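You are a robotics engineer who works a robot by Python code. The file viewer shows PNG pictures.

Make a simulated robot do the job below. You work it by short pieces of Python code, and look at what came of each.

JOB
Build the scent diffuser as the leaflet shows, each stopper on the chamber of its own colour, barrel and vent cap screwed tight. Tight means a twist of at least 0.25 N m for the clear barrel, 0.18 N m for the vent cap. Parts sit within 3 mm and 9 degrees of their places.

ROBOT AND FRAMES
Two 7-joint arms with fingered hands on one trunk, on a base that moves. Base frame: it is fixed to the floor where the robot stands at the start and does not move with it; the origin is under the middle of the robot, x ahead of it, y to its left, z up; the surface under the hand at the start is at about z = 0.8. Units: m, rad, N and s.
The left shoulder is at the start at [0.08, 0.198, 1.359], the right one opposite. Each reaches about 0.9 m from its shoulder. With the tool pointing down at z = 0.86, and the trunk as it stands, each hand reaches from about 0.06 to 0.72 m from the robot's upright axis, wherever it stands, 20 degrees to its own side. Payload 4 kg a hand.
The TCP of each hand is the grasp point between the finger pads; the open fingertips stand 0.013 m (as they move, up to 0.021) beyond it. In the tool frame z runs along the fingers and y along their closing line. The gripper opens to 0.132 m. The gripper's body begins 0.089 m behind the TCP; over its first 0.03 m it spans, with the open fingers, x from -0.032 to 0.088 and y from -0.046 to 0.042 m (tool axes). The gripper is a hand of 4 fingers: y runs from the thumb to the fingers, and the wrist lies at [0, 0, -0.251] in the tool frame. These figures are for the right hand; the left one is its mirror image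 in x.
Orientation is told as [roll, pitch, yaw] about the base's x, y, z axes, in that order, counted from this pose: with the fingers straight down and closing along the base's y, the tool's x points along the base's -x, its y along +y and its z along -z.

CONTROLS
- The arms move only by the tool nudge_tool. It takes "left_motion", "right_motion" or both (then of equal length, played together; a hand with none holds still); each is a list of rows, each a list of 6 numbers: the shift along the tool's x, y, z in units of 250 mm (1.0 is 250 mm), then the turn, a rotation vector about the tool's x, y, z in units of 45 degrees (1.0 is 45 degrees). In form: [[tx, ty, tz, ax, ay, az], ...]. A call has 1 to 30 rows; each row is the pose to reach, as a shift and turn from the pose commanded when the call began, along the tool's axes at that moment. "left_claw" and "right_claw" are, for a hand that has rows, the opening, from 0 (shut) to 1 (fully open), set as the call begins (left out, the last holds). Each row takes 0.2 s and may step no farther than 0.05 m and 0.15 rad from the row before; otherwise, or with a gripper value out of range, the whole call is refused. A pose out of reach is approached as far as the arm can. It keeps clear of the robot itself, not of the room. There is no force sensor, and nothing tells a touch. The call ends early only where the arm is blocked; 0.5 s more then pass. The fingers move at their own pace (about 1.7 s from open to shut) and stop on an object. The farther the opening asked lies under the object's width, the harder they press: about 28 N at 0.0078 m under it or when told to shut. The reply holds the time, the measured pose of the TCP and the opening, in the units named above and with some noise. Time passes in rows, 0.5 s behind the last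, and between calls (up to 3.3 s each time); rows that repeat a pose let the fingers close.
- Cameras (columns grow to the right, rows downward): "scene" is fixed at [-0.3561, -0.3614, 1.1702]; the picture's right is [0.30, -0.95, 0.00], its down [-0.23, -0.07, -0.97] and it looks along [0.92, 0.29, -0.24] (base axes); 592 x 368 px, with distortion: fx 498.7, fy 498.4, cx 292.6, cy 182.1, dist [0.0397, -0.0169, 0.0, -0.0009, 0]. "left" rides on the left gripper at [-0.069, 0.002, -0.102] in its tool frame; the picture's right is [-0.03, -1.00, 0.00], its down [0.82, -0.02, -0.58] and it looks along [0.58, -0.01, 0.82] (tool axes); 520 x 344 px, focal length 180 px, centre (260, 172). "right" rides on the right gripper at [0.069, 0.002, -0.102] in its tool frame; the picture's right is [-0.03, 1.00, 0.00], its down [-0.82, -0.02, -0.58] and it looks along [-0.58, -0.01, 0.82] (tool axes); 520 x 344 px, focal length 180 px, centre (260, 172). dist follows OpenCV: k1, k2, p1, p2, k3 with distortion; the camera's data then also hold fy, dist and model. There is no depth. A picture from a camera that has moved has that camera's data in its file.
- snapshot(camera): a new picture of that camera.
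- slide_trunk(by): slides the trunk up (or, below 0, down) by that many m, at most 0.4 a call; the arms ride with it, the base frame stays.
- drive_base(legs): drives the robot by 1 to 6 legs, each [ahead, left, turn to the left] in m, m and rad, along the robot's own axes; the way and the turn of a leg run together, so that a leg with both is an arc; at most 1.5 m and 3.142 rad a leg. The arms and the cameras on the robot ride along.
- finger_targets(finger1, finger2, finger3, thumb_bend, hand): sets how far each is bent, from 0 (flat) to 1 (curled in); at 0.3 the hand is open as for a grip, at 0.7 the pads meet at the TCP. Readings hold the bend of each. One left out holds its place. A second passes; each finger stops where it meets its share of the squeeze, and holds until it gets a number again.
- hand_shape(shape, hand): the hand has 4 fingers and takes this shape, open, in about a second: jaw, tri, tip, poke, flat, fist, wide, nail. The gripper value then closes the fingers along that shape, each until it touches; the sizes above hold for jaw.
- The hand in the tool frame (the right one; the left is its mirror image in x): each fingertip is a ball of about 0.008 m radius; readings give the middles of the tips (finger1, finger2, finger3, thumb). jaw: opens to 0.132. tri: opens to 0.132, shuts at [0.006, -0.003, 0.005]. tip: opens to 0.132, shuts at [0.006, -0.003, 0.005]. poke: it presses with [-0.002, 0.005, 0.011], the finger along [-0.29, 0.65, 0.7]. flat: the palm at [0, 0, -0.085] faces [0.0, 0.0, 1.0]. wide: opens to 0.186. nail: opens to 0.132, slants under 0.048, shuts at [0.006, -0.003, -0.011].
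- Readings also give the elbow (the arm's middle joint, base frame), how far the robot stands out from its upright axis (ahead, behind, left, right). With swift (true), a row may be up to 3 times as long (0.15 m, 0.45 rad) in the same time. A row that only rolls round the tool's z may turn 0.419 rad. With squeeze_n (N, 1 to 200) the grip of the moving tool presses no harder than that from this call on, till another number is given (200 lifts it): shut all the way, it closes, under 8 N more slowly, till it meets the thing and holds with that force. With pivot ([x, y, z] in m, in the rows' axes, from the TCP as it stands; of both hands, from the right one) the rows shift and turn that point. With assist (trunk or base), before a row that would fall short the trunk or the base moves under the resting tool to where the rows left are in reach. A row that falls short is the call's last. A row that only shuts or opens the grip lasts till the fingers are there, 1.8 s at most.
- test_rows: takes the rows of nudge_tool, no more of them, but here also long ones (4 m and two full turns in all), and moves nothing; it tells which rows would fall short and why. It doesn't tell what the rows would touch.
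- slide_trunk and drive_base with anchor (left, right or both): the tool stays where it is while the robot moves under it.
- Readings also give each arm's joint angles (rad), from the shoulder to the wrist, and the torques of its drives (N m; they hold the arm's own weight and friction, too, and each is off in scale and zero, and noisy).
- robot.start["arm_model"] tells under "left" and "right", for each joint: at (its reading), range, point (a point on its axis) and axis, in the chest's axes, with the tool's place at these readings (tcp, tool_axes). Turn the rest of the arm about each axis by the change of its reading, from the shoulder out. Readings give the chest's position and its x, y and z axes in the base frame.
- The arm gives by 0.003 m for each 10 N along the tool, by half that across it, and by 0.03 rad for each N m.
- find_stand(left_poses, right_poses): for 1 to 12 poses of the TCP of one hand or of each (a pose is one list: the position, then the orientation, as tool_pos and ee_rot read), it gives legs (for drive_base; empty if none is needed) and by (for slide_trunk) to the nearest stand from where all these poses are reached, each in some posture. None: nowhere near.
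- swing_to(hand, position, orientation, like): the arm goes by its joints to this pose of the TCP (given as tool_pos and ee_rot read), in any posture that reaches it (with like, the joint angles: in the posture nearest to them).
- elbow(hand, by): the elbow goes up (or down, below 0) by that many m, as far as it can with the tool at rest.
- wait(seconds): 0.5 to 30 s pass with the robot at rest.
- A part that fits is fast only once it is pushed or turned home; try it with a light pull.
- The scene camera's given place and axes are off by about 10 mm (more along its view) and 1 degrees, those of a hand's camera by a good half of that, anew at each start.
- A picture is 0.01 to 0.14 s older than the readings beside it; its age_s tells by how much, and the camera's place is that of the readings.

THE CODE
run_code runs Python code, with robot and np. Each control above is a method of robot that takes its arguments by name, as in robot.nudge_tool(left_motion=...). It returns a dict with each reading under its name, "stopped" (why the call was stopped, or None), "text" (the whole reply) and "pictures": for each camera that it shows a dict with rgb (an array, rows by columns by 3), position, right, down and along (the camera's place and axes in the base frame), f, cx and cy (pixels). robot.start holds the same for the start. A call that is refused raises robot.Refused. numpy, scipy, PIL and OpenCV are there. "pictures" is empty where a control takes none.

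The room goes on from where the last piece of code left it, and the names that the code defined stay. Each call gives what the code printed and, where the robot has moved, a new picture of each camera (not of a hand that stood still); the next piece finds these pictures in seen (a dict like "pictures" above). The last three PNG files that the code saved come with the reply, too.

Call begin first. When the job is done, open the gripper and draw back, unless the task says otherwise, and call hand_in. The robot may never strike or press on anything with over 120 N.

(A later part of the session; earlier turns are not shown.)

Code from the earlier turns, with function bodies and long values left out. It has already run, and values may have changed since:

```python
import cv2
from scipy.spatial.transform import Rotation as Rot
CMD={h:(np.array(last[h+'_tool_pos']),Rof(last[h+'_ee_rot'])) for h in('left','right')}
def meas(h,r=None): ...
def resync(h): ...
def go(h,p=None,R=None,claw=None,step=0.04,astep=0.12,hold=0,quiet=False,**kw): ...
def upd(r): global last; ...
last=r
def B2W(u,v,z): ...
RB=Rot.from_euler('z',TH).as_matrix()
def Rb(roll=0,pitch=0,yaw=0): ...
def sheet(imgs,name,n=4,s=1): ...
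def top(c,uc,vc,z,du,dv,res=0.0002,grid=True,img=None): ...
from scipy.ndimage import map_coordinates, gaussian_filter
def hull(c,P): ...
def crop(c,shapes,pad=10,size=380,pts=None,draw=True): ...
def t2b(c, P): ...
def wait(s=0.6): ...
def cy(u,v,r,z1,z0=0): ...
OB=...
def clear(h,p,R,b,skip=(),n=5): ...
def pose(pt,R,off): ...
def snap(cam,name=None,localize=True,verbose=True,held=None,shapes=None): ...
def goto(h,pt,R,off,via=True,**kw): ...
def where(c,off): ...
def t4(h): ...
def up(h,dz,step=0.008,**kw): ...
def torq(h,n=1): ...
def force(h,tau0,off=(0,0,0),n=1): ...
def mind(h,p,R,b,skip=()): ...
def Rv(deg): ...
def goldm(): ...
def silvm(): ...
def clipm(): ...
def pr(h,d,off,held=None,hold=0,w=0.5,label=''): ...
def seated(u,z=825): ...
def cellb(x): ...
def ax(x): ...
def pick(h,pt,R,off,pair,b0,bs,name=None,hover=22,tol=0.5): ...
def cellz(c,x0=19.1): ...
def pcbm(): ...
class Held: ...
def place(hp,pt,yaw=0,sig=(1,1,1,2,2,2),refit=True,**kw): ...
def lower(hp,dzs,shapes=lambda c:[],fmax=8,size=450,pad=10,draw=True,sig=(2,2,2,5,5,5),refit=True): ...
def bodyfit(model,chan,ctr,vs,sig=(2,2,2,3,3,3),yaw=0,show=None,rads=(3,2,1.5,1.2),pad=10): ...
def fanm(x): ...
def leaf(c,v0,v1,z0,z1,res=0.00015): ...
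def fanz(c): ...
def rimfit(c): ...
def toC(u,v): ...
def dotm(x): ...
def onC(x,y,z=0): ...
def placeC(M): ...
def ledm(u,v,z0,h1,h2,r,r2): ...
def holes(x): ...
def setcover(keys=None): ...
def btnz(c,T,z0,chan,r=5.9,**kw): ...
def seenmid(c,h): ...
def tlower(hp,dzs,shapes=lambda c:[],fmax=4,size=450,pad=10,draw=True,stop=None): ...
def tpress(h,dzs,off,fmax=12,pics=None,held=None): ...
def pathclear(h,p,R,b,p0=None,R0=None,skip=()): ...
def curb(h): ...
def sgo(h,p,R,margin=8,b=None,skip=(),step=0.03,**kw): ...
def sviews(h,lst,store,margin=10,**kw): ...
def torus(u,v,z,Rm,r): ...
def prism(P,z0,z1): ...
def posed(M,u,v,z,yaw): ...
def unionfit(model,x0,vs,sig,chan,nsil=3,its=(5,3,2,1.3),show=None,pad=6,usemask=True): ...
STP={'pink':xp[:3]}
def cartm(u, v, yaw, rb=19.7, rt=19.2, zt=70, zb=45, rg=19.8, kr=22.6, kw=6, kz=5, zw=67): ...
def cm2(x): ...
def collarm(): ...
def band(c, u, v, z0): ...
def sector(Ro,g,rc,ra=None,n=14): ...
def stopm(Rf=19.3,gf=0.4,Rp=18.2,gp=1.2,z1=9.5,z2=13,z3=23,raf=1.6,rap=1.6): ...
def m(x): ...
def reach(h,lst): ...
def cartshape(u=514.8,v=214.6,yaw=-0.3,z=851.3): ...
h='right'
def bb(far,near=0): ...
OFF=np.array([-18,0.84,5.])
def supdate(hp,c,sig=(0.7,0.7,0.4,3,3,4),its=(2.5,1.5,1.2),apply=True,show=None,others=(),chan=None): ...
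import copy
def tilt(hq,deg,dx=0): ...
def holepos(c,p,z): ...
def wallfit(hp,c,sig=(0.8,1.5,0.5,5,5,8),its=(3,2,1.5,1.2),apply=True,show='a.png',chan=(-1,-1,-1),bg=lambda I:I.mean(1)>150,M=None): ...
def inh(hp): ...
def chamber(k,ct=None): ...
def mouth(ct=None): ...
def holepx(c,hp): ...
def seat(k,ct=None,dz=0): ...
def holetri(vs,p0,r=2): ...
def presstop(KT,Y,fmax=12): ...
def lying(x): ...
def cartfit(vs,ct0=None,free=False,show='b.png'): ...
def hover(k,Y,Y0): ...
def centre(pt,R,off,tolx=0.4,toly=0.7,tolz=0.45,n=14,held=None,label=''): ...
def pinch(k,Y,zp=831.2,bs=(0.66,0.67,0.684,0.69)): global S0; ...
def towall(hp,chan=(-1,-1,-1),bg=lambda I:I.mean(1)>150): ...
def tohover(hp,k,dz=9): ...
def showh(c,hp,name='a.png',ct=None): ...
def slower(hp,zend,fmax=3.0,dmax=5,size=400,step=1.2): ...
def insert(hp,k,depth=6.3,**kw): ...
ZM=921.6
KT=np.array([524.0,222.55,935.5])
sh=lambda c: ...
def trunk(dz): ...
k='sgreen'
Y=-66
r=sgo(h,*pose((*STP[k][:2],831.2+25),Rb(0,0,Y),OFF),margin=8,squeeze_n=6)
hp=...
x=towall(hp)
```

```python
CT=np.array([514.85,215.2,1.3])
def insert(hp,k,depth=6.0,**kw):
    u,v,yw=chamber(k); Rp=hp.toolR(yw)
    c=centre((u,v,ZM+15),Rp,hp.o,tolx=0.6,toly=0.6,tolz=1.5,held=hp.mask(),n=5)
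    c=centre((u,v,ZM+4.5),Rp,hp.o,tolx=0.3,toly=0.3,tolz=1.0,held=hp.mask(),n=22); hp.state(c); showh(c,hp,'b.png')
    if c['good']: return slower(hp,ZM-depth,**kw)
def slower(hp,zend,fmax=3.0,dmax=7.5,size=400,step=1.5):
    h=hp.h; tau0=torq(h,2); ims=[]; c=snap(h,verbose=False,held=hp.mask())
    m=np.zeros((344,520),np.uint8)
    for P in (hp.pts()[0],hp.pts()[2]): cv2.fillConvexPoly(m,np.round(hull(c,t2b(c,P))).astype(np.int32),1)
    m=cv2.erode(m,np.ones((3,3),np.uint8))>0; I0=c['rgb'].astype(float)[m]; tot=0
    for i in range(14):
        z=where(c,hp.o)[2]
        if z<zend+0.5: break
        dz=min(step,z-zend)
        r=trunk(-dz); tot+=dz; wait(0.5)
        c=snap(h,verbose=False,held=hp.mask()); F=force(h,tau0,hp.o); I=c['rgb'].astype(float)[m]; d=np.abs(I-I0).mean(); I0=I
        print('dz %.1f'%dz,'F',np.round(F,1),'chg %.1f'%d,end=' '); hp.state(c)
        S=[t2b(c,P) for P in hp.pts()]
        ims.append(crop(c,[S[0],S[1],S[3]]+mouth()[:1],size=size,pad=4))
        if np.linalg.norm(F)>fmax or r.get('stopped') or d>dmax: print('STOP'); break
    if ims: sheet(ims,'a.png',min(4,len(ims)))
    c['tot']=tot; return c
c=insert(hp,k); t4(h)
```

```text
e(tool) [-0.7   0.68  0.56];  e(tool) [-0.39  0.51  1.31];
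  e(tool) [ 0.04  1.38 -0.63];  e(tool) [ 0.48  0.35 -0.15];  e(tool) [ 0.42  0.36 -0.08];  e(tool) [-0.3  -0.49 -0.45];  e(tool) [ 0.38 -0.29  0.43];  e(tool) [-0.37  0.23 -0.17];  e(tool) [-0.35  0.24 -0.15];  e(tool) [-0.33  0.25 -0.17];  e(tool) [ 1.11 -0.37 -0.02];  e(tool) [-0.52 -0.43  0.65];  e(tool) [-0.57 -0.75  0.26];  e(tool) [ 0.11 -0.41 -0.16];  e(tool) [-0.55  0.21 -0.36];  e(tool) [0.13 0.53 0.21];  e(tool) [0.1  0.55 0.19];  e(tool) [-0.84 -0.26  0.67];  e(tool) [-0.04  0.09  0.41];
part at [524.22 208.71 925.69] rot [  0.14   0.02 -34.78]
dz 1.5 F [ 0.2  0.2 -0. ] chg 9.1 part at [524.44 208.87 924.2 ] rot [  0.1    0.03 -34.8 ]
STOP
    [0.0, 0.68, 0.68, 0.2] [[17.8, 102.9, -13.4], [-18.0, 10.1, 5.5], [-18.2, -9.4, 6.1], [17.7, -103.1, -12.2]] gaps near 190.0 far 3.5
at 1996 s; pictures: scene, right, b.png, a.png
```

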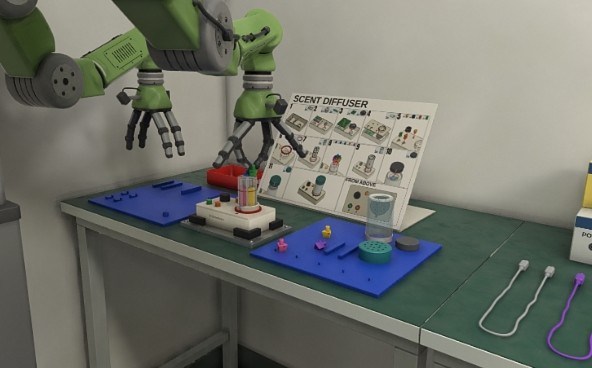

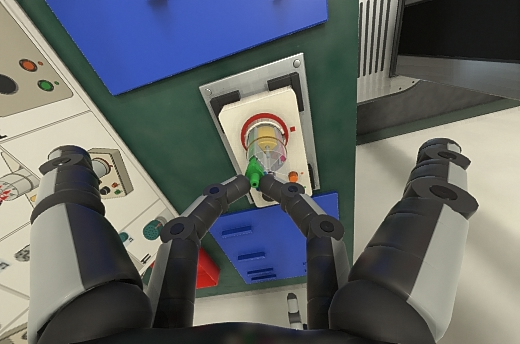

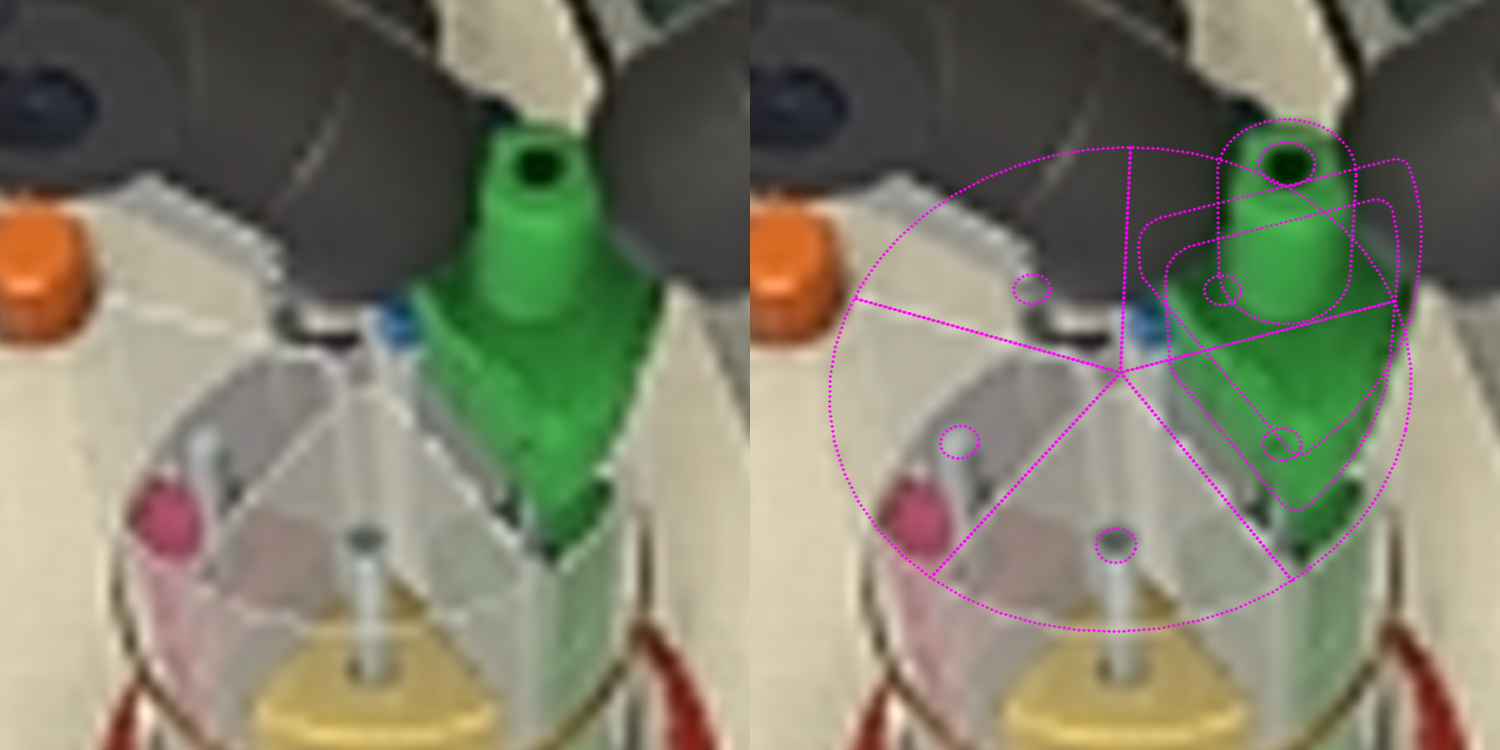

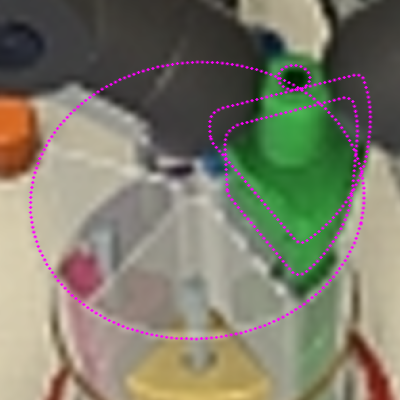

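```python
def lkshift(c0,c,m):
    A=gaussian_filter(c0['rgb'].astype(float),(0.8,0.8,0)); B=gaussian_filter(c['rgb'].astype(float),(0.8,0.8,0)); yy,xx=np.nonzero(m); a=A[m]
    def res(d):
        b=np.stack([map_coordinates(B[...,j],[yy+d[1],xx+d[0]],order=1) for j in range(3)],1)
        X=np.c_[a.reshape(-1),np.tile(np.eye(3),(len(a),1))]; return b.reshape(-1)-X@np.linalg.lstsq(X,b.reshape(-1),rcond=None)[0]
    g=[(np.abs(res((dx,dy))).mean(),dx,dy) for dx in np.arange(-3,3.1,0.5) for dy in np.arange(-3,3.1,0.5)]; d=min(g)[1:]
    g=[(np.abs(res((d[0]+dx,d[1]+dy))).mean(),d[0]+dx,d[1]+dy) for dx in np.arange(-.3,.31,0.1) for dy in np.arange(-.3,.31,0.1)]
    return np.array(min(g)[1:])
def slower(hp,zend,fmax=3.0,dmax=0.85,size=400,step=1.5):
    h=hp.h; tau0=torq(h,2); ims=[]; c=c0=snap(h,verbose=False,held=hp.mask())
    m=np.zeros((344,520),np.uint8)
    for P in (hp.pts()[0],hp.pts()[2]): cv2.fillConvexPoly(m,np.round(hull(c,t2b(c,P))).astype(np.int32),1)
    m=cv2.erode(m,np.ones((2,2),np.uint8))>0; tot=0; ok_=True
    for i in range(14):
        z=where(c,hp.o)[2]
        if z<zend+0.5: break
        dz=min(step,z-zend)
        r=trunk(-dz); tot+=dz; wait(0.5)
        c=snap(h,verbose=False,held=hp.mask()); F=force(h,tau0,hp.o); d=lkshift(c0,c,m)
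        print('dz %.1f'%dz,'F',np.round(F,1),'px',np.round(d,1),end=' '); hp.state(c)
        S=[t2b(c,P) for P in hp.pts()]
        ims.append(crop(c,[S[0],S[1],S[3]]+mouth()[:1],size=size,pad=4))
        if np.linalg.norm(F)>fmax or r.get('stopped') or np.linalg.norm(d)>dmax: print('STOP'); ok_=False; break
    if ims: sheet(ims,'a.png',min(4,len(ims)))
    c['tot']=tot; c['in']=ok_; return c
c=slower(hp,ZM-6); t4(h)
```

```text
dz 1.5 F [0.1 0.3 0.8] px [-0.2  0.2] part at [524.11 208.96 922.71] rot [  0.15   0.08 -34.78]
dz 1.5 F [0.  0.1 1.8] px [-0.3  0.5] part at [524.27 209.16 922.13] rot [  0.22   0.07 -34.8 ]
dz 1.5 F [-0.8  0.4  5.1] px [-1.6  0.9] part at [523.64 209.08 921.31] rot [  0.29   0.17 -34.77]
STOP
    [0.0, 0.69, 0.68, 0.2] [[17.8, 102.9, -13.4], [-18.6, 8.3, 6.3], [-17.7, -12.5, 5.9], [17.7, -103.1, -12.2]] gaps near 190.0 far 4.8
at 2001 s; pictures: scene, left, a.png
```

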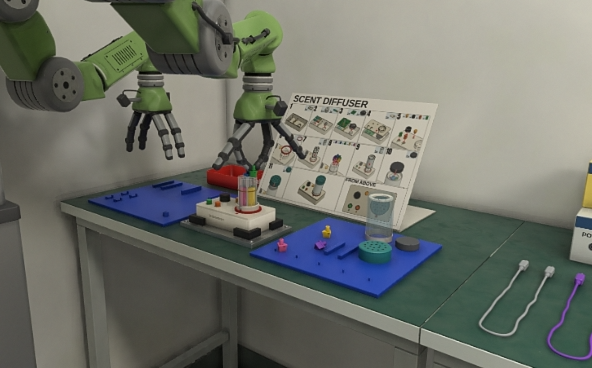

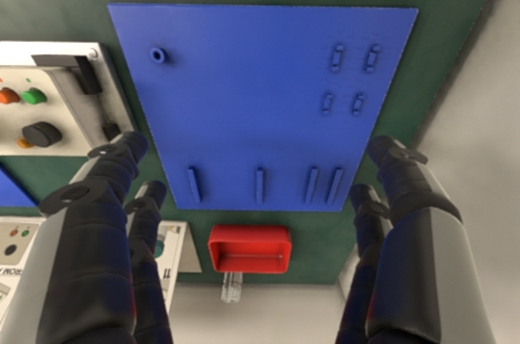

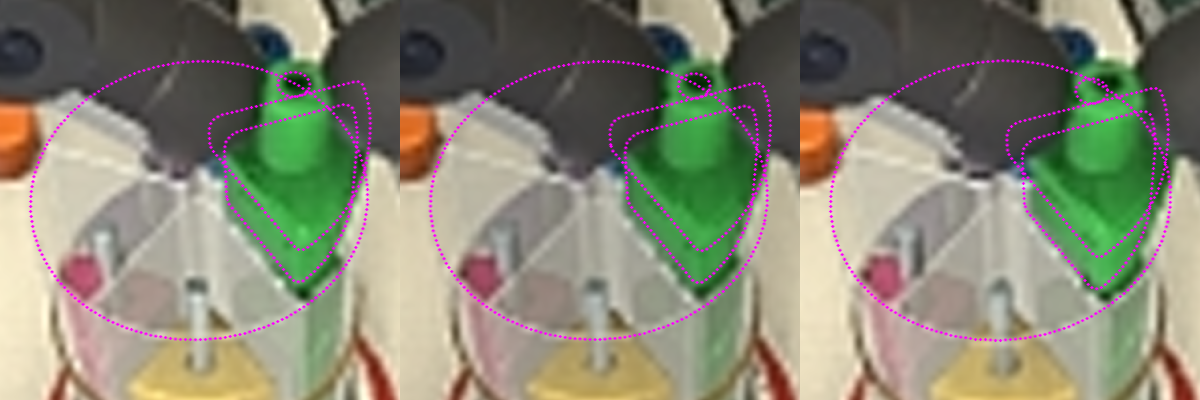

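```python
trunk(5.5); wait(0.8); c=snap(h,held=hp.mask()); t4(h)
GCH=[(-0.5,1,-0.5),(-0.5,1,-0.5),(-0.5,1,-0.5),(-1,-1,-1)]
h3=copy.deepcopy(hp); x=supdate(h3,c,sig=(0.7,1.5,0.5,4,4,4),its=(3,2.5,1.5,1.2),chan=GCH); inh(h3); h3.state(c)
showh(c,h3,'a.png')
sheet([top(c,CT[0]*1e-3,CT[1]*1e-3,ZM*1e-3,0.046,0.046,0.00006)],'b.png',1)
```

```text
loc right pts 18 / 21 edges 286 / 302 shift [-0.3 -0.5 -0.7] [ 0.4 -0.3  0. ]
    [0.0, 0.68, 0.68, 0.2] [[17.8, 102.9, -13.4], [-17.9, 9.2, 5.6], [-18.5, -12.1, 4.6], [17.7, -103.1, -12.2]] gaps near 190.0 far 5.3
fit [ 2.16  1.19 -0.23  0.16 -3.35 -0.32] n 50 med 0.19
foot [-17.53  -1.92  27.16] knob top [-17.76  -0.42   4.41] rot(level tool) [  -3.79    0.59 -110.56]
part at [526.5  208.9  923.47] rot [  0.27  -3.31 -35.11]
at 2002 s; pictures: scene, left, a.png, b.png
```

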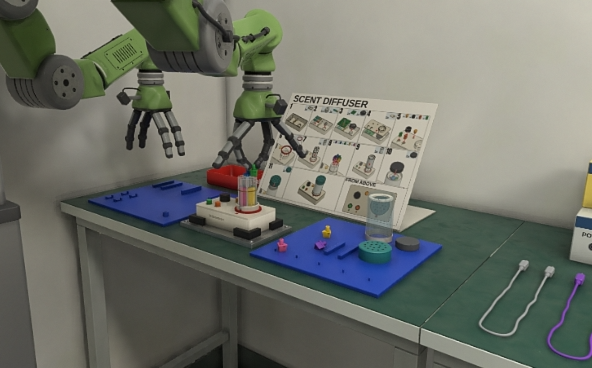

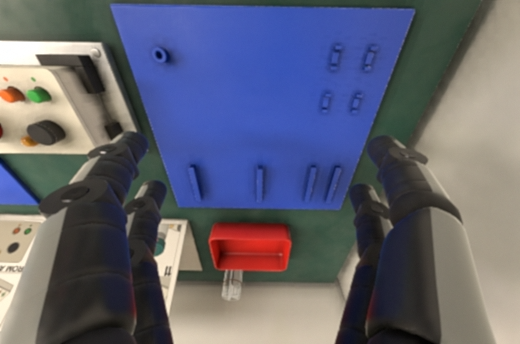

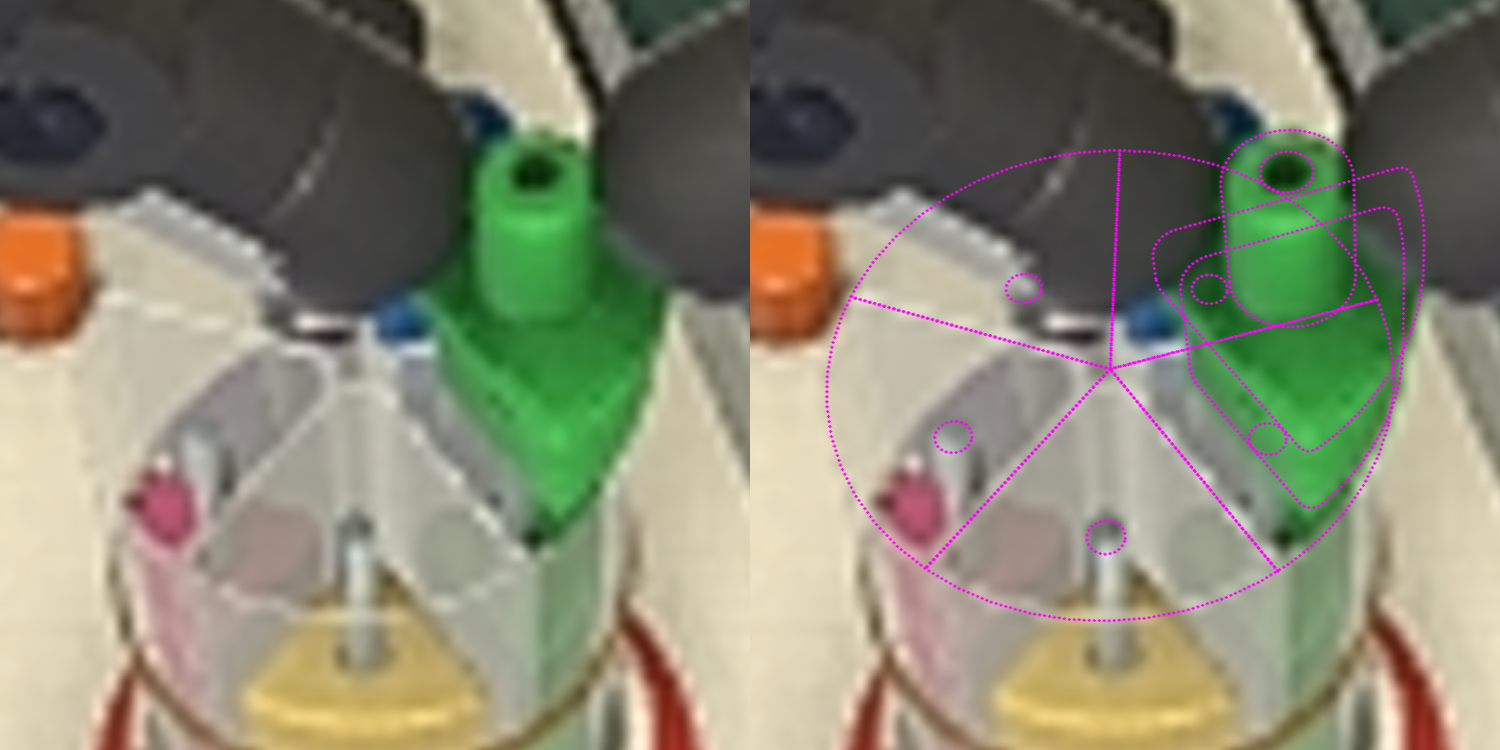

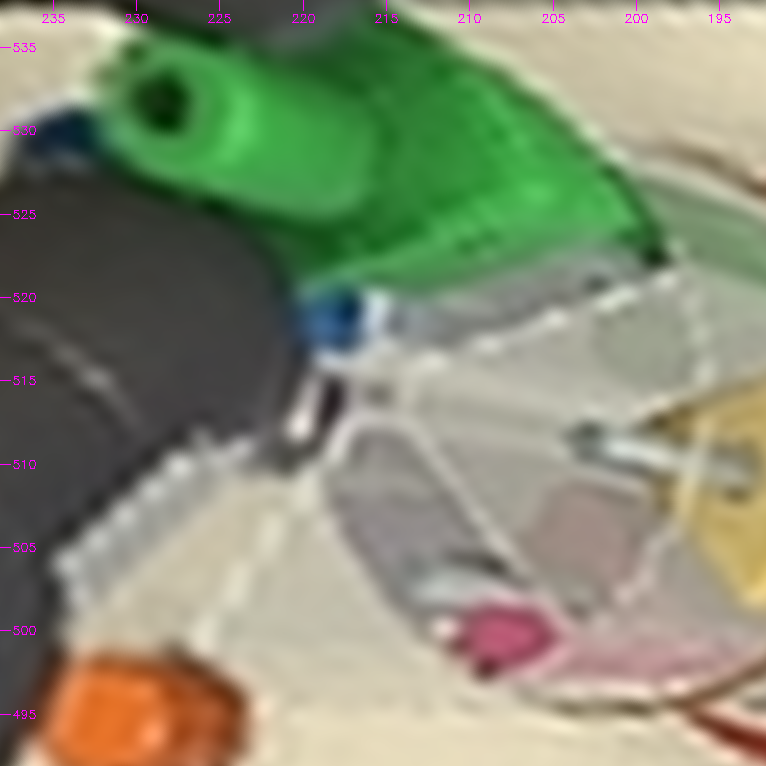

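```python
hp=h3; CT=np.array([514.45,215.5,1.3])
def tryin(hp,k,d=(0,0),depth=6,tol=0.25,Rp=None):
    u,v,yw=chamber(k); a=np.radians(yw); u+=d[0]*np.cos(a)-d[1]*np.sin(a); v+=d[0]*np.sin(a)+d[1]*np.cos(a)
    Rp=hp.toolR(yw) if Rp is None else Rp
    c=centre((u,v,ZM+3.2),Rp,hp.o,tolx=tol,toly=tol,tolz=1.1,held=hp.mask(),n=30); hp.state(c); showh(c,hp,'b.png'); print('aim',round(u,2),round(v,2))
    if not c['good']: return c
    c=slower(hp,ZM-1.2,step=0.9,dmax=0.55,fmax=2.2)
    if c['in']: c=slower(hp,ZM-depth,dmax=1.2)
    return c
trunk(1.5)
c=tryin(hp,k,d=(-0.15,0)); t4(h)
```

```text
e(tool) [-0.56  0.12  0.04];  e(tool) [ 0.15  0.49 -0.27];  e(tool) [0.04 0.18 0.34];
part at [523.58 209.06 924.47] rot [  0.18  -0.15 -34.65]
aim 523.78 209.04
dz 0.9 F [-0.  -0.  -0.4] px [0. 0.] part at [523.6  209.41 923.53] rot [  0.2   -0.12 -34.65]
dz 0.9 F [-0.1 -0.1 -0.3] px [0. 0.] part at [523.81 209.42 922.98] rot [  0.17  -0.15 -34.64]
dz 0.9 F [0.1 0.1 0.1] px [0.1 0.2] part at [523.36 209.22 921.41] rot [  0.28  -0.13 -34.66]
dz 0.9 F [-0.1 -0.1  1.3] px [0.  0.3] part at [523.6  209.25 920.86] rot [  0.29  -0.12 -34.69]
dz 1.5 F [-0.6 -0.   1.5] px [-0.4  0.4] part at [523.85 209.48 920.42] rot [  0.35  -0.06 -34.65]
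dz 1.5 F [-1.5 -0.3  5.1] px [-0.9  0.8] part at [523.72 209.8  920.37] rot [  0.07   0.2  -34.56]
STOP
    [0.0, 0.69, 0.68, 0.2] [[17.8, 102.9, -13.4], [-18.2, 9.1, 5.7], [-18.4, -12.9, 4.6], [17.7, -103.1, -12.2]] gaps near 190.0 far 6.0
at 2015 s; pictures: scene, right, left, b.png, a.png
```

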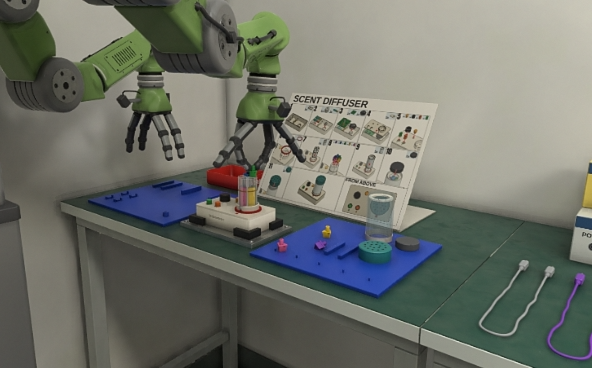

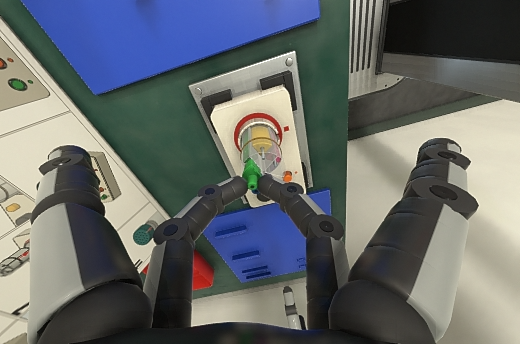

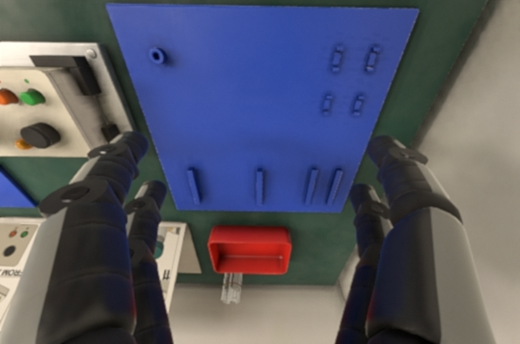

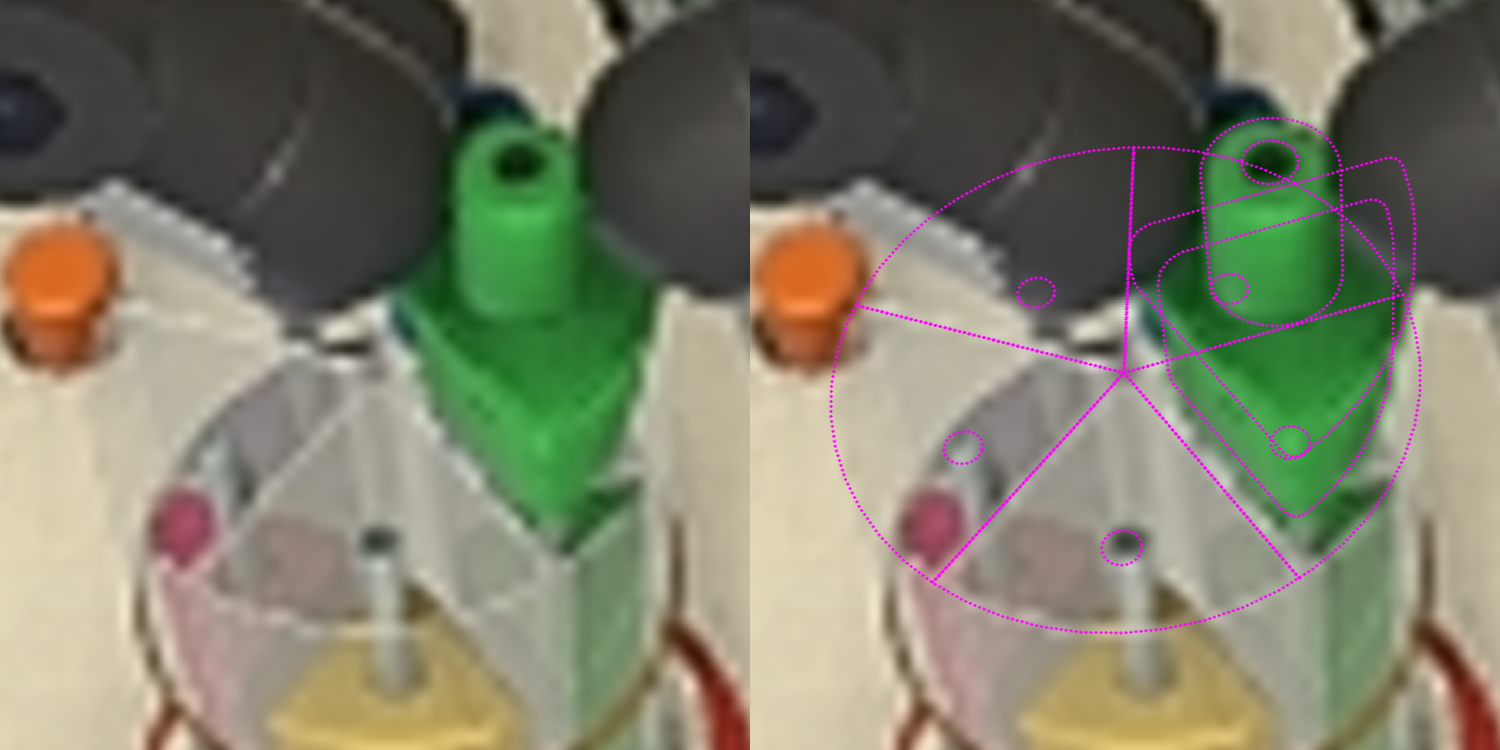

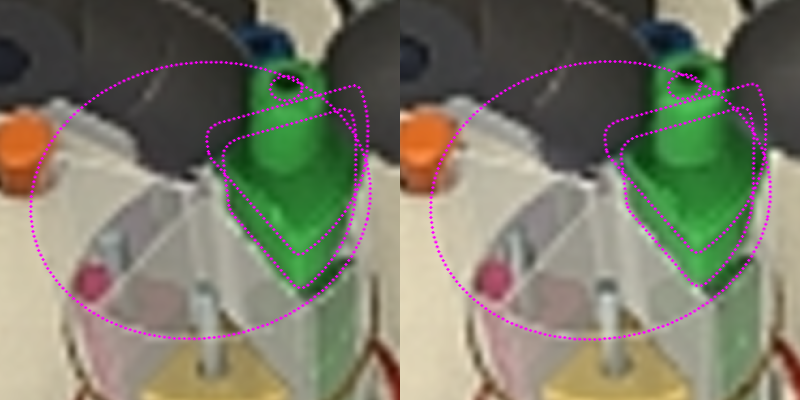

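```python
trunk(7); wait(0.8); c=snap(h,held=hp.mask()); t4(h)
def alongray(hp,xk):
    t=hp.o+hp.R@[0,0,22.8]; d=t-np.array([69,2,-102.]); s=(xk-t[0])/d[0]; hp.o=hp.o+s*d
h3=copy.deepcopy(hp); x=supdate(h3,c,sig=(0.7,1.5,0.5,4,4,4),its=(3,2.5,1.5,1.2),chan=GCH); inh(h3); alongray(h3,-17.3); inh(h3); h3.state(c); hp=h3
def tiltR(hp,yw,t): return RB@(Rot.from_euler('z',yw,degrees=True)*Rot.from_euler('y',-t,degrees=True)).as_matrix()@hp.R.T
def spot(k,dr,dt=0):
    u,v,yw=chamber(k); a=np.radians(yw); return u+dr*np.cos(a)-dt*np.sin(a), v+dr*np.sin(a)+dt*np.cos(a)
def rel(c,hp,k):
    u,v,yw=chamber(k); a=np.radians(yw); e=where(c,hp.o)-[u,v,0]; return np.round([e[0]*np.cos(a)+e[1]*np.sin(a),-e[0]*np.sin(a)+e[1]*np.cos(a),e[2]],2)
u,v,yw=chamber(k); Rt=tiltR(hp,yw,10)
print(reach(h,[pose((*spot(k,1.5),926),Rt,hp.o),pose((*spot(k,-1),918),Rt,hp.o)])[:40], mind(h,*pose((*spot(k,-1),918),Rt,hp.o),curb(h)))
goto(h,(*spot(k,1.5,-0.8),928),Rt,hp.o,step=0.003,astep=0.03)
c=centre((*spot(k,1.5),925),Rt,hp.o,tolx=0.45,toly=0.45,tolz=0.8,held=hp.mask(),n=15); hp.state(c); print(rel(c,hp,k)); showh(c,hp); t4(h)
```

```text
loc right pts 15 / 21 edges 283 / 303 shift [-0.1 -0.2 -0. ] [-0.1 -0.3 -0.3]
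    [0.0, 0.69, 0.68, 0.2] [[17.8, 102.9, -13.4], [-18.0, 9.5, 6.2], [-18.4, -12.9, 4.6], [17.7, -103.1, -12.2]] gaps near 190.0 far 6.5
fit [ 1.94  0.87 -0.04 -0.36 -5.55  2.56] n 54 med 0.15
foot [-17.67  -4.04  27.06] knob top [-18.76  -0.52   4.56] rot(level tool) [  -8.91    2.76 -107.85]
foot [-16.2   -4.    25.28] knob top [-17.3   -0.47   2.79] rot(level tool) [  -8.91    2.76 -107.85]
part at [525.04 207.25 925.94] rot [ -0.58  -5.4  -32.01]
every row is in reach
right fingertips a (3.1, 'bluein', 'f3d')
  e(tool) [-0.53  0.65  0.76];  e(tool) [-0.06 -0.3  -0.57];
part at [525.44 208.07 925.57] rot [ -0.13  -9.59 -34.69]
[  1.76   0.15 925.57]
    [0.0, 0.69, 0.68, 0.2] [[17.8, 102.9, -13.4], [-18.0, 9.5, 6.2], [-18.4, -12.9, 4.6], [17.7, -103.1, -12.2]] gaps near 190.0 far 6.5
at 2019 s; pictures: scene, right, left, a.png
```

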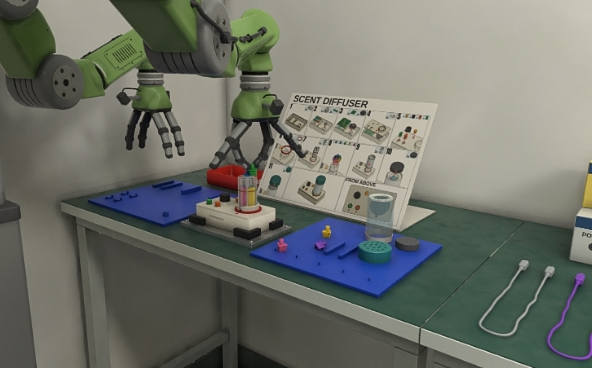

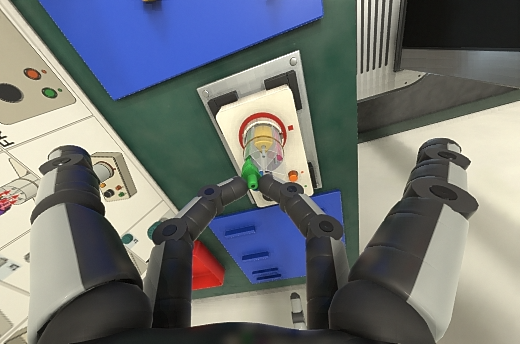

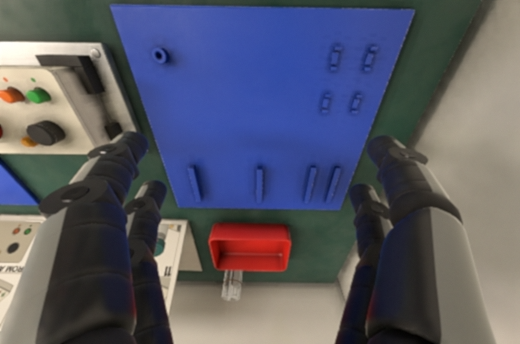

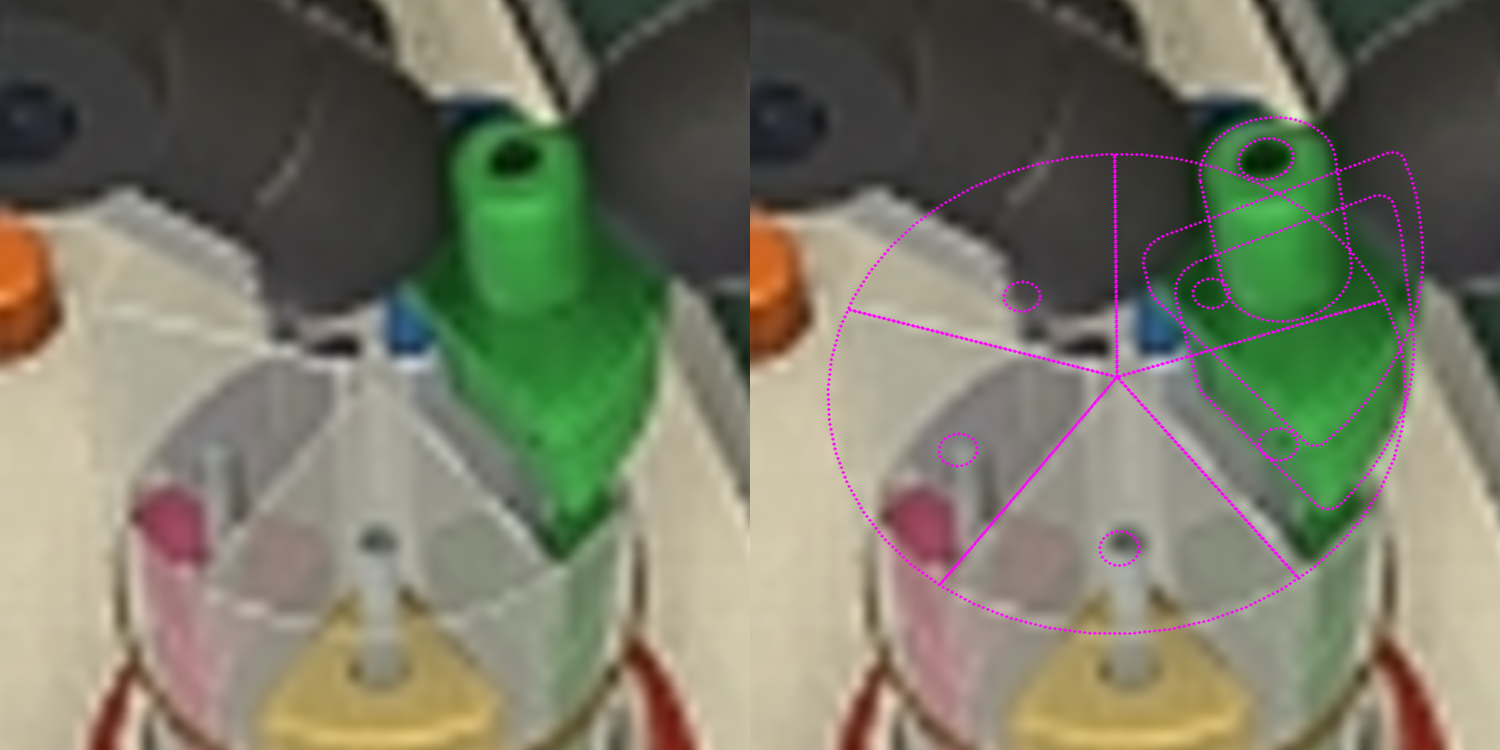

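```python
c=slower(hp,921.0,step=0.8,dmax=0.28,fmax=1.6); print(rel(c,hp,k)); t4(h)
```

```text
dz 0.8 F [-0.6 -0.3  0.2] px [0. 0.] part at [525.67 207.95 924.94] rot [ -0.08  -9.58 -34.7 ]
dz 0.8 F [-0.9 -1.   1.2] px [0. 0.] part at [525.3  207.38 923.62] rot [ -0.04  -9.56 -34.7 ]
STOP
[  2.05  -0.5  923.62]
    [0.0, 0.69, 0.68, 0.2] [[17.8, 102.9, -13.4], [-18.0, 9.5, 6.2], [-18.4, -12.9, 4.6], [17.7, -103.1, -12.2]] gaps near 190.0 far 6.5
at 2022 s; pictures: scene, a.png
```

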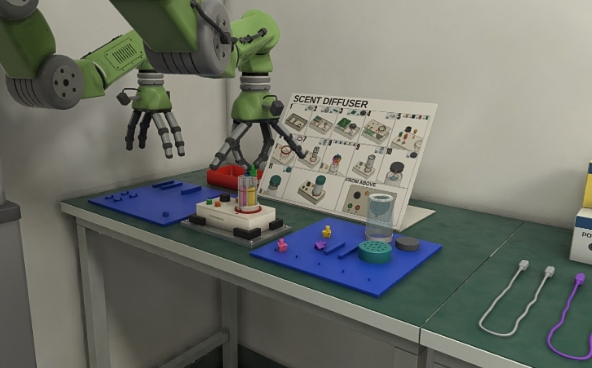

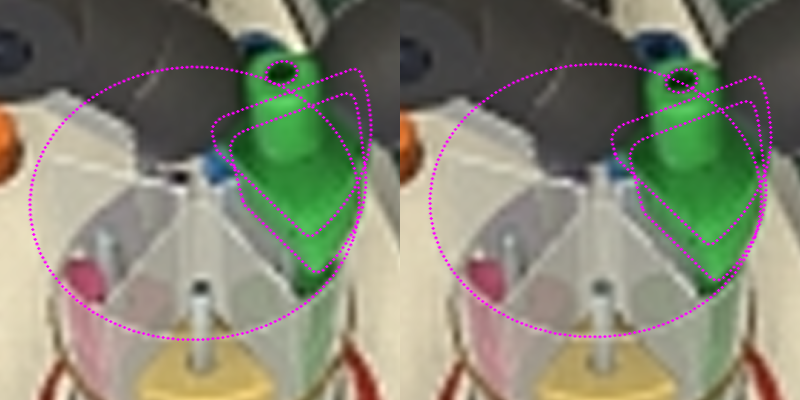

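```python
c=slower(hp,921.0,step=0.8,dmax=0.19,fmax=2.6); print(rel(c,hp,k)); t4(h)
```

```text
dz 0.8 F [ 0.4  0.5 -0.7] px [0. 0.] part at [525.57 207.5  923.18] rot [ -0.1   -9.58 -34.69]
dz 0.8 F [-0.2 -0.  -0.7] px [0. 0.] part at [525.93 207.61 922.86] rot [ -0.16  -9.52 -34.66]
dz 0.8 F [ 0.3  0.3 -0.6] px [0. 0.] part at [526.11 207.71 921.66] rot [ -0.08  -9.56 -34.75]
dz 0.7 F [ 0.7  0.5 -0.5] px [0.4 0.5] part at [525.68 208.3  920.72] rot [  0.01  -9.58 -34.76]
STOP
[  1.83   0.47 920.72]
    [0.0, 0.69, 0.68, 0.2] [[17.8, 102.9, -13.4], [-18.0, 9.5, 6.2], [-17.7, -11.7, 2.6], [17.7, -103.1, -12.2]] gaps near 190.0 far 5.5
at 2027 s; pictures: scene, left, a.png
```

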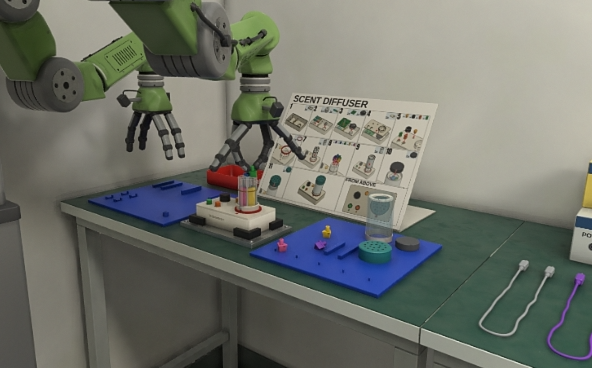

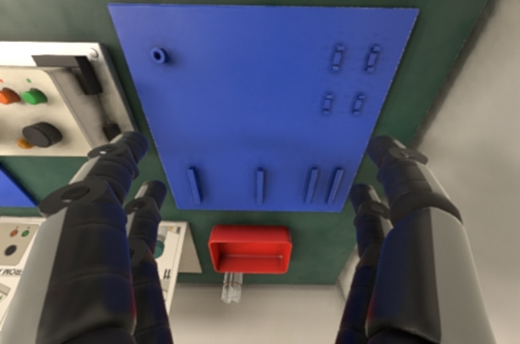

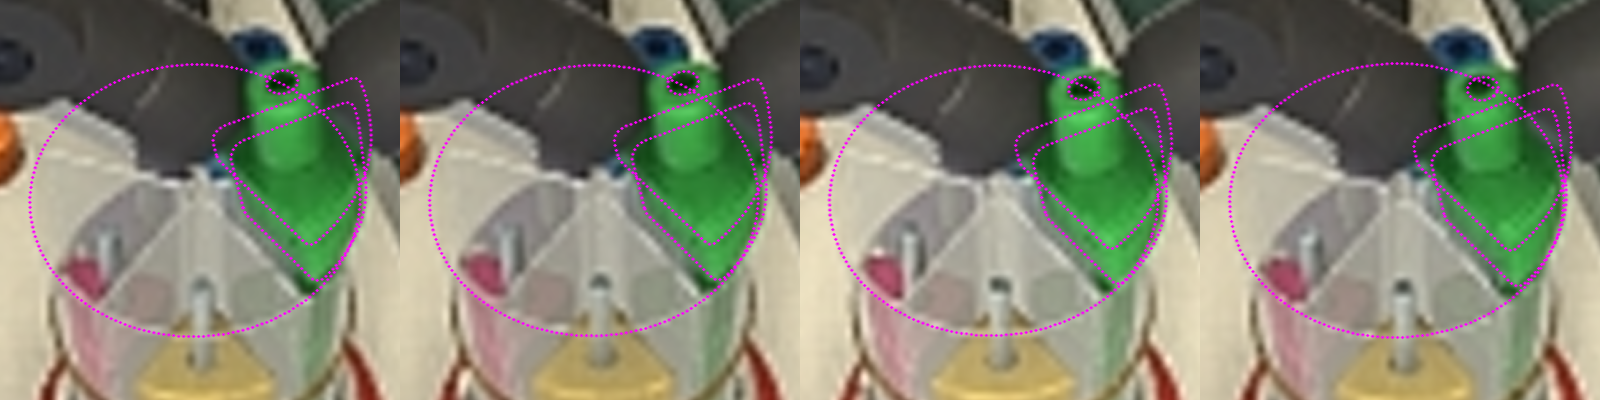

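```python
def nudge(hp,k,dr=0,dt=0,dz=0,R=None):
    u,v,yw=chamber(k); a=np.radians(yw); d=np.array([dr*np.cos(a)-dt*np.sin(a),dr*np.sin(a)+dt*np.cos(a),dz])
    p0,R0=CMD[h]; foot=p0+R0@hp.o*1e-3+RB@d*1e-3; R=R0 if R is None else R
    go(h,foot-R@hp.o*1e-3,R,step=0.001,astep=0.02,quiet=True); wait(0.5)
def look(hp,k,tau0=None,refit=True,chan=None,sig=(0.5,1.5,0.7,5,5,3)):
    c=snap(h,verbose=False,held=hp.mask()); h3=copy.deepcopy(hp)
    if refit: supdate(h3,c,sig=sig,its=(2.5,1.5,1.2),chan=chan)
    print('rel cmd',rel(c,hp,k),'rel fit',rel(c,h3,k),end=' '); h3.state(c)
    if tau0 is not None: print('   F',np.round(force(h,tau0,hp.o),1))
    t4(h); return c,h3
tau0=torq(h,2); ims=[]
def pic(c,h3,size=500): S=[t2b(c,P) for P in h3.pts()]; return crop(c,[S[0],S[1],S[3]]+mouth()[:6],size=size,pad=4)
c,h3=look(hp,k,tau0,chan=GCH); ims.append(pic(c,h3))
trunk(0.8); wait(0.5); c,h3=look(hp,k,tau0,chan=GCH); ims.append(pic(c,h3))
nudge(hp,k,dr=-2.5); c,h3=look(hp,k,tau0,chan=GCH); ims.append(pic(c,h3))
sheet(ims,'a.png',3); showh(c,h3,'b.png')
```

```text
fit [-0.19  0.59 -0.15  0.48 -1.03 -0.53] n 54 med 0.26
rel cmd [  1.74   0.45 920.63] rel fit [  1.58   1.04 920.46] part at [525.8  208.91 920.46] rot [  0.58 -10.65 -35.27]
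   F [0.  0.2 0.2]
    [0.0, 0.69, 0.68, 0.2] [[17.8, 102.9, -13.4], [-18.0, 9.5, 6.2], [-17.7, -11.7, 2.6], [17.7, -103.1, -12.2]] gaps near 190.0 far 5.5
fit [-0.29  0.22 -0.02  0.15  0.21 -1.3 ] n 52 med 0.18
rel cmd [  1.91   0.7  921.14] rel fit [  1.63   0.92 921.08] part at [525.77 208.78 921.08] rot [  0.22  -9.37 -36.02]
   F [-0.5 -0.5 -0.3]
    [0.0, 0.69, 0.68, 0.2] [[17.8, 102.9, -13.4], [-18.0, 9.5, 6.2], [-17.7, -11.7, 2.6], [17.7, -103.1, -12.2]] gaps near 190.0 far 5.5
fit [-0.24  0.41  0.08  0.53  0.38 -1.53] n 51 med 0.11
rel cmd [ -0.62   0.43 921.42] rel fit [ -0.87   0.83 921.45] part at [523.67 210.13 921.45] rot [  0.81  -9.23 -36.32]
   F [ 0.2 -0.3 -0.1]
    [0.0, 0.69, 0.68, 0.2] [[17.8, 102.9, -13.4], [-18.0, 9.5, 6.2], [-17.7, -11.7, 2.6], [17.7, -103.1, -12.2]] gaps near 190.0 far 5.5
at 2030 s; pictures: scene, a.png, b.png
```

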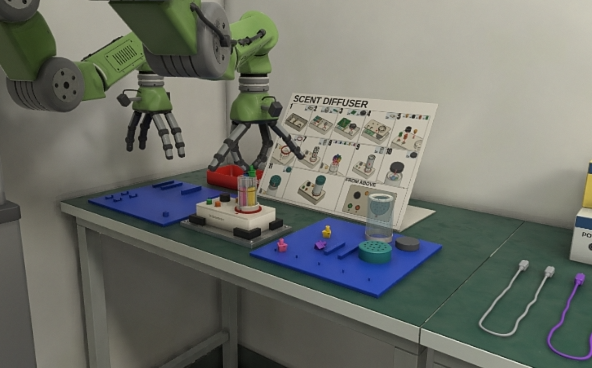

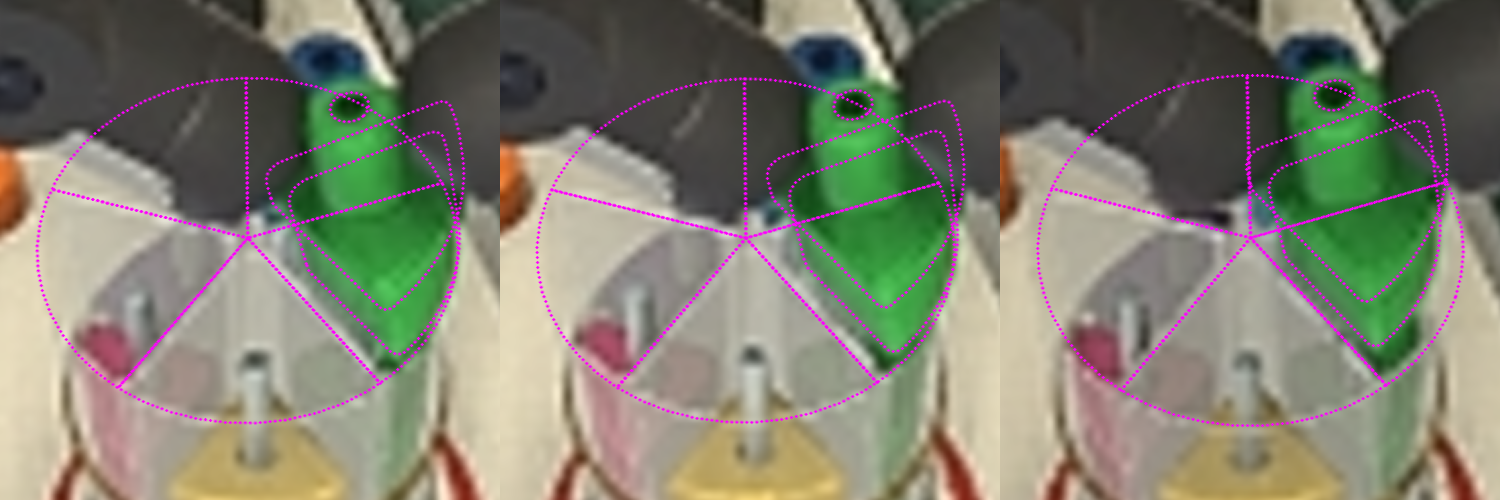

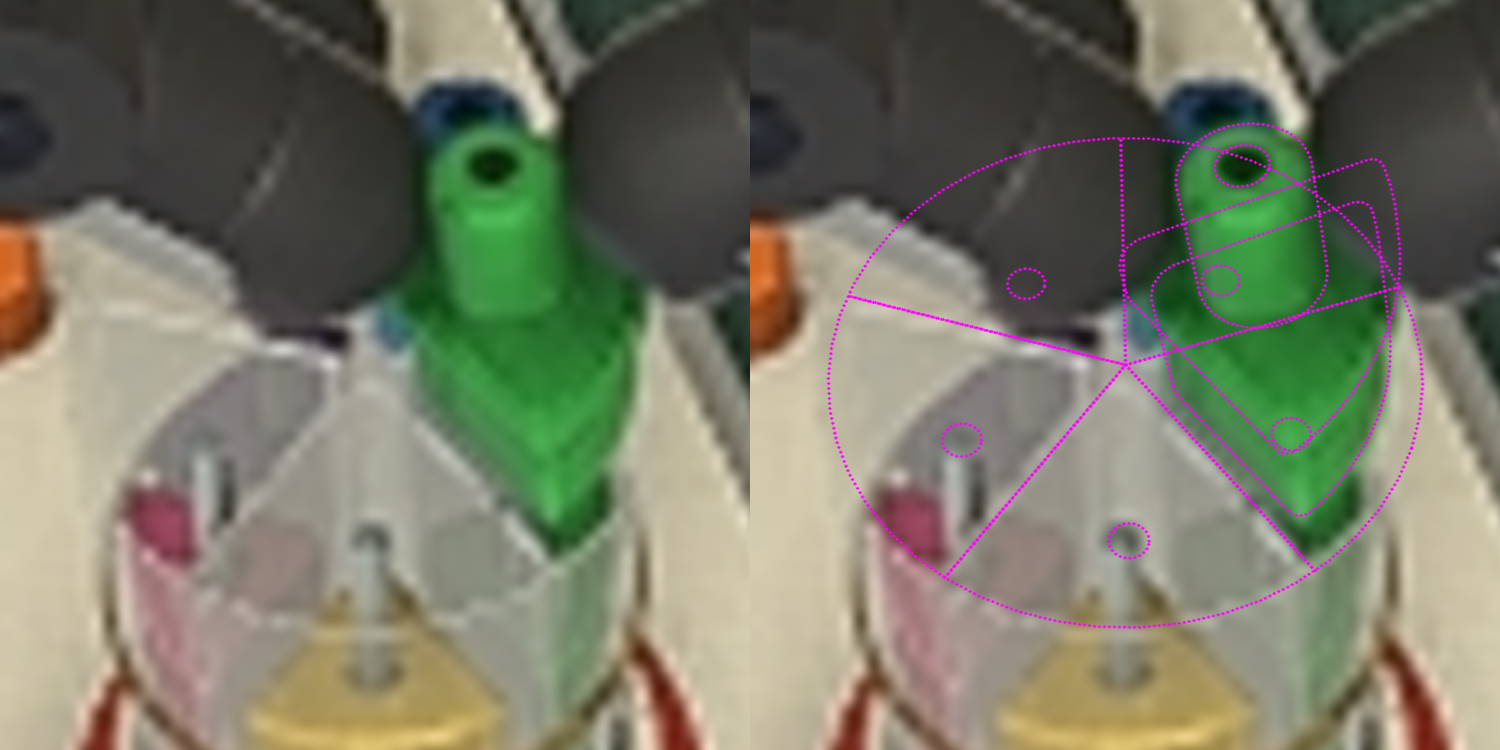

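```python
hp=h3
c=slower(hp,918.3,step=1.0,dmax=0.7,fmax=2.6); print(rel(c,hp,k)); t4(h); showh(c,hp,'b.png')
```

```text
dz 1.0 F [-0.5 -0.  -1.2] px [ 0.  -0.3] part at [523.8  210.23 919.77] rot [  0.73  -9.22 -36.27]
dz 1.0 F [ 0.   0.5 -0.8] px [ 0.  -0.3] part at [523.88 210.19 919.75] rot [  0.73  -9.21 -36.27]
dz 1.0 F [-0.3  0.2 -0.5] px [ 0.  -0.3] part at [523.38 209.71 918.23] rot [  0.75  -9.23 -36.26]
[ -0.86   0.33 918.23]
    [0.0, 0.69, 0.68, 0.2] [[17.8, 102.9, -13.4], [-18.0, 9.5, 6.2], [-17.7, -11.7, 2.6], [17.7, -103.1, -12.2]] gaps near 190.0 far 5.5
at 2034 s; pictures: scene, right, a.png, b.png
```

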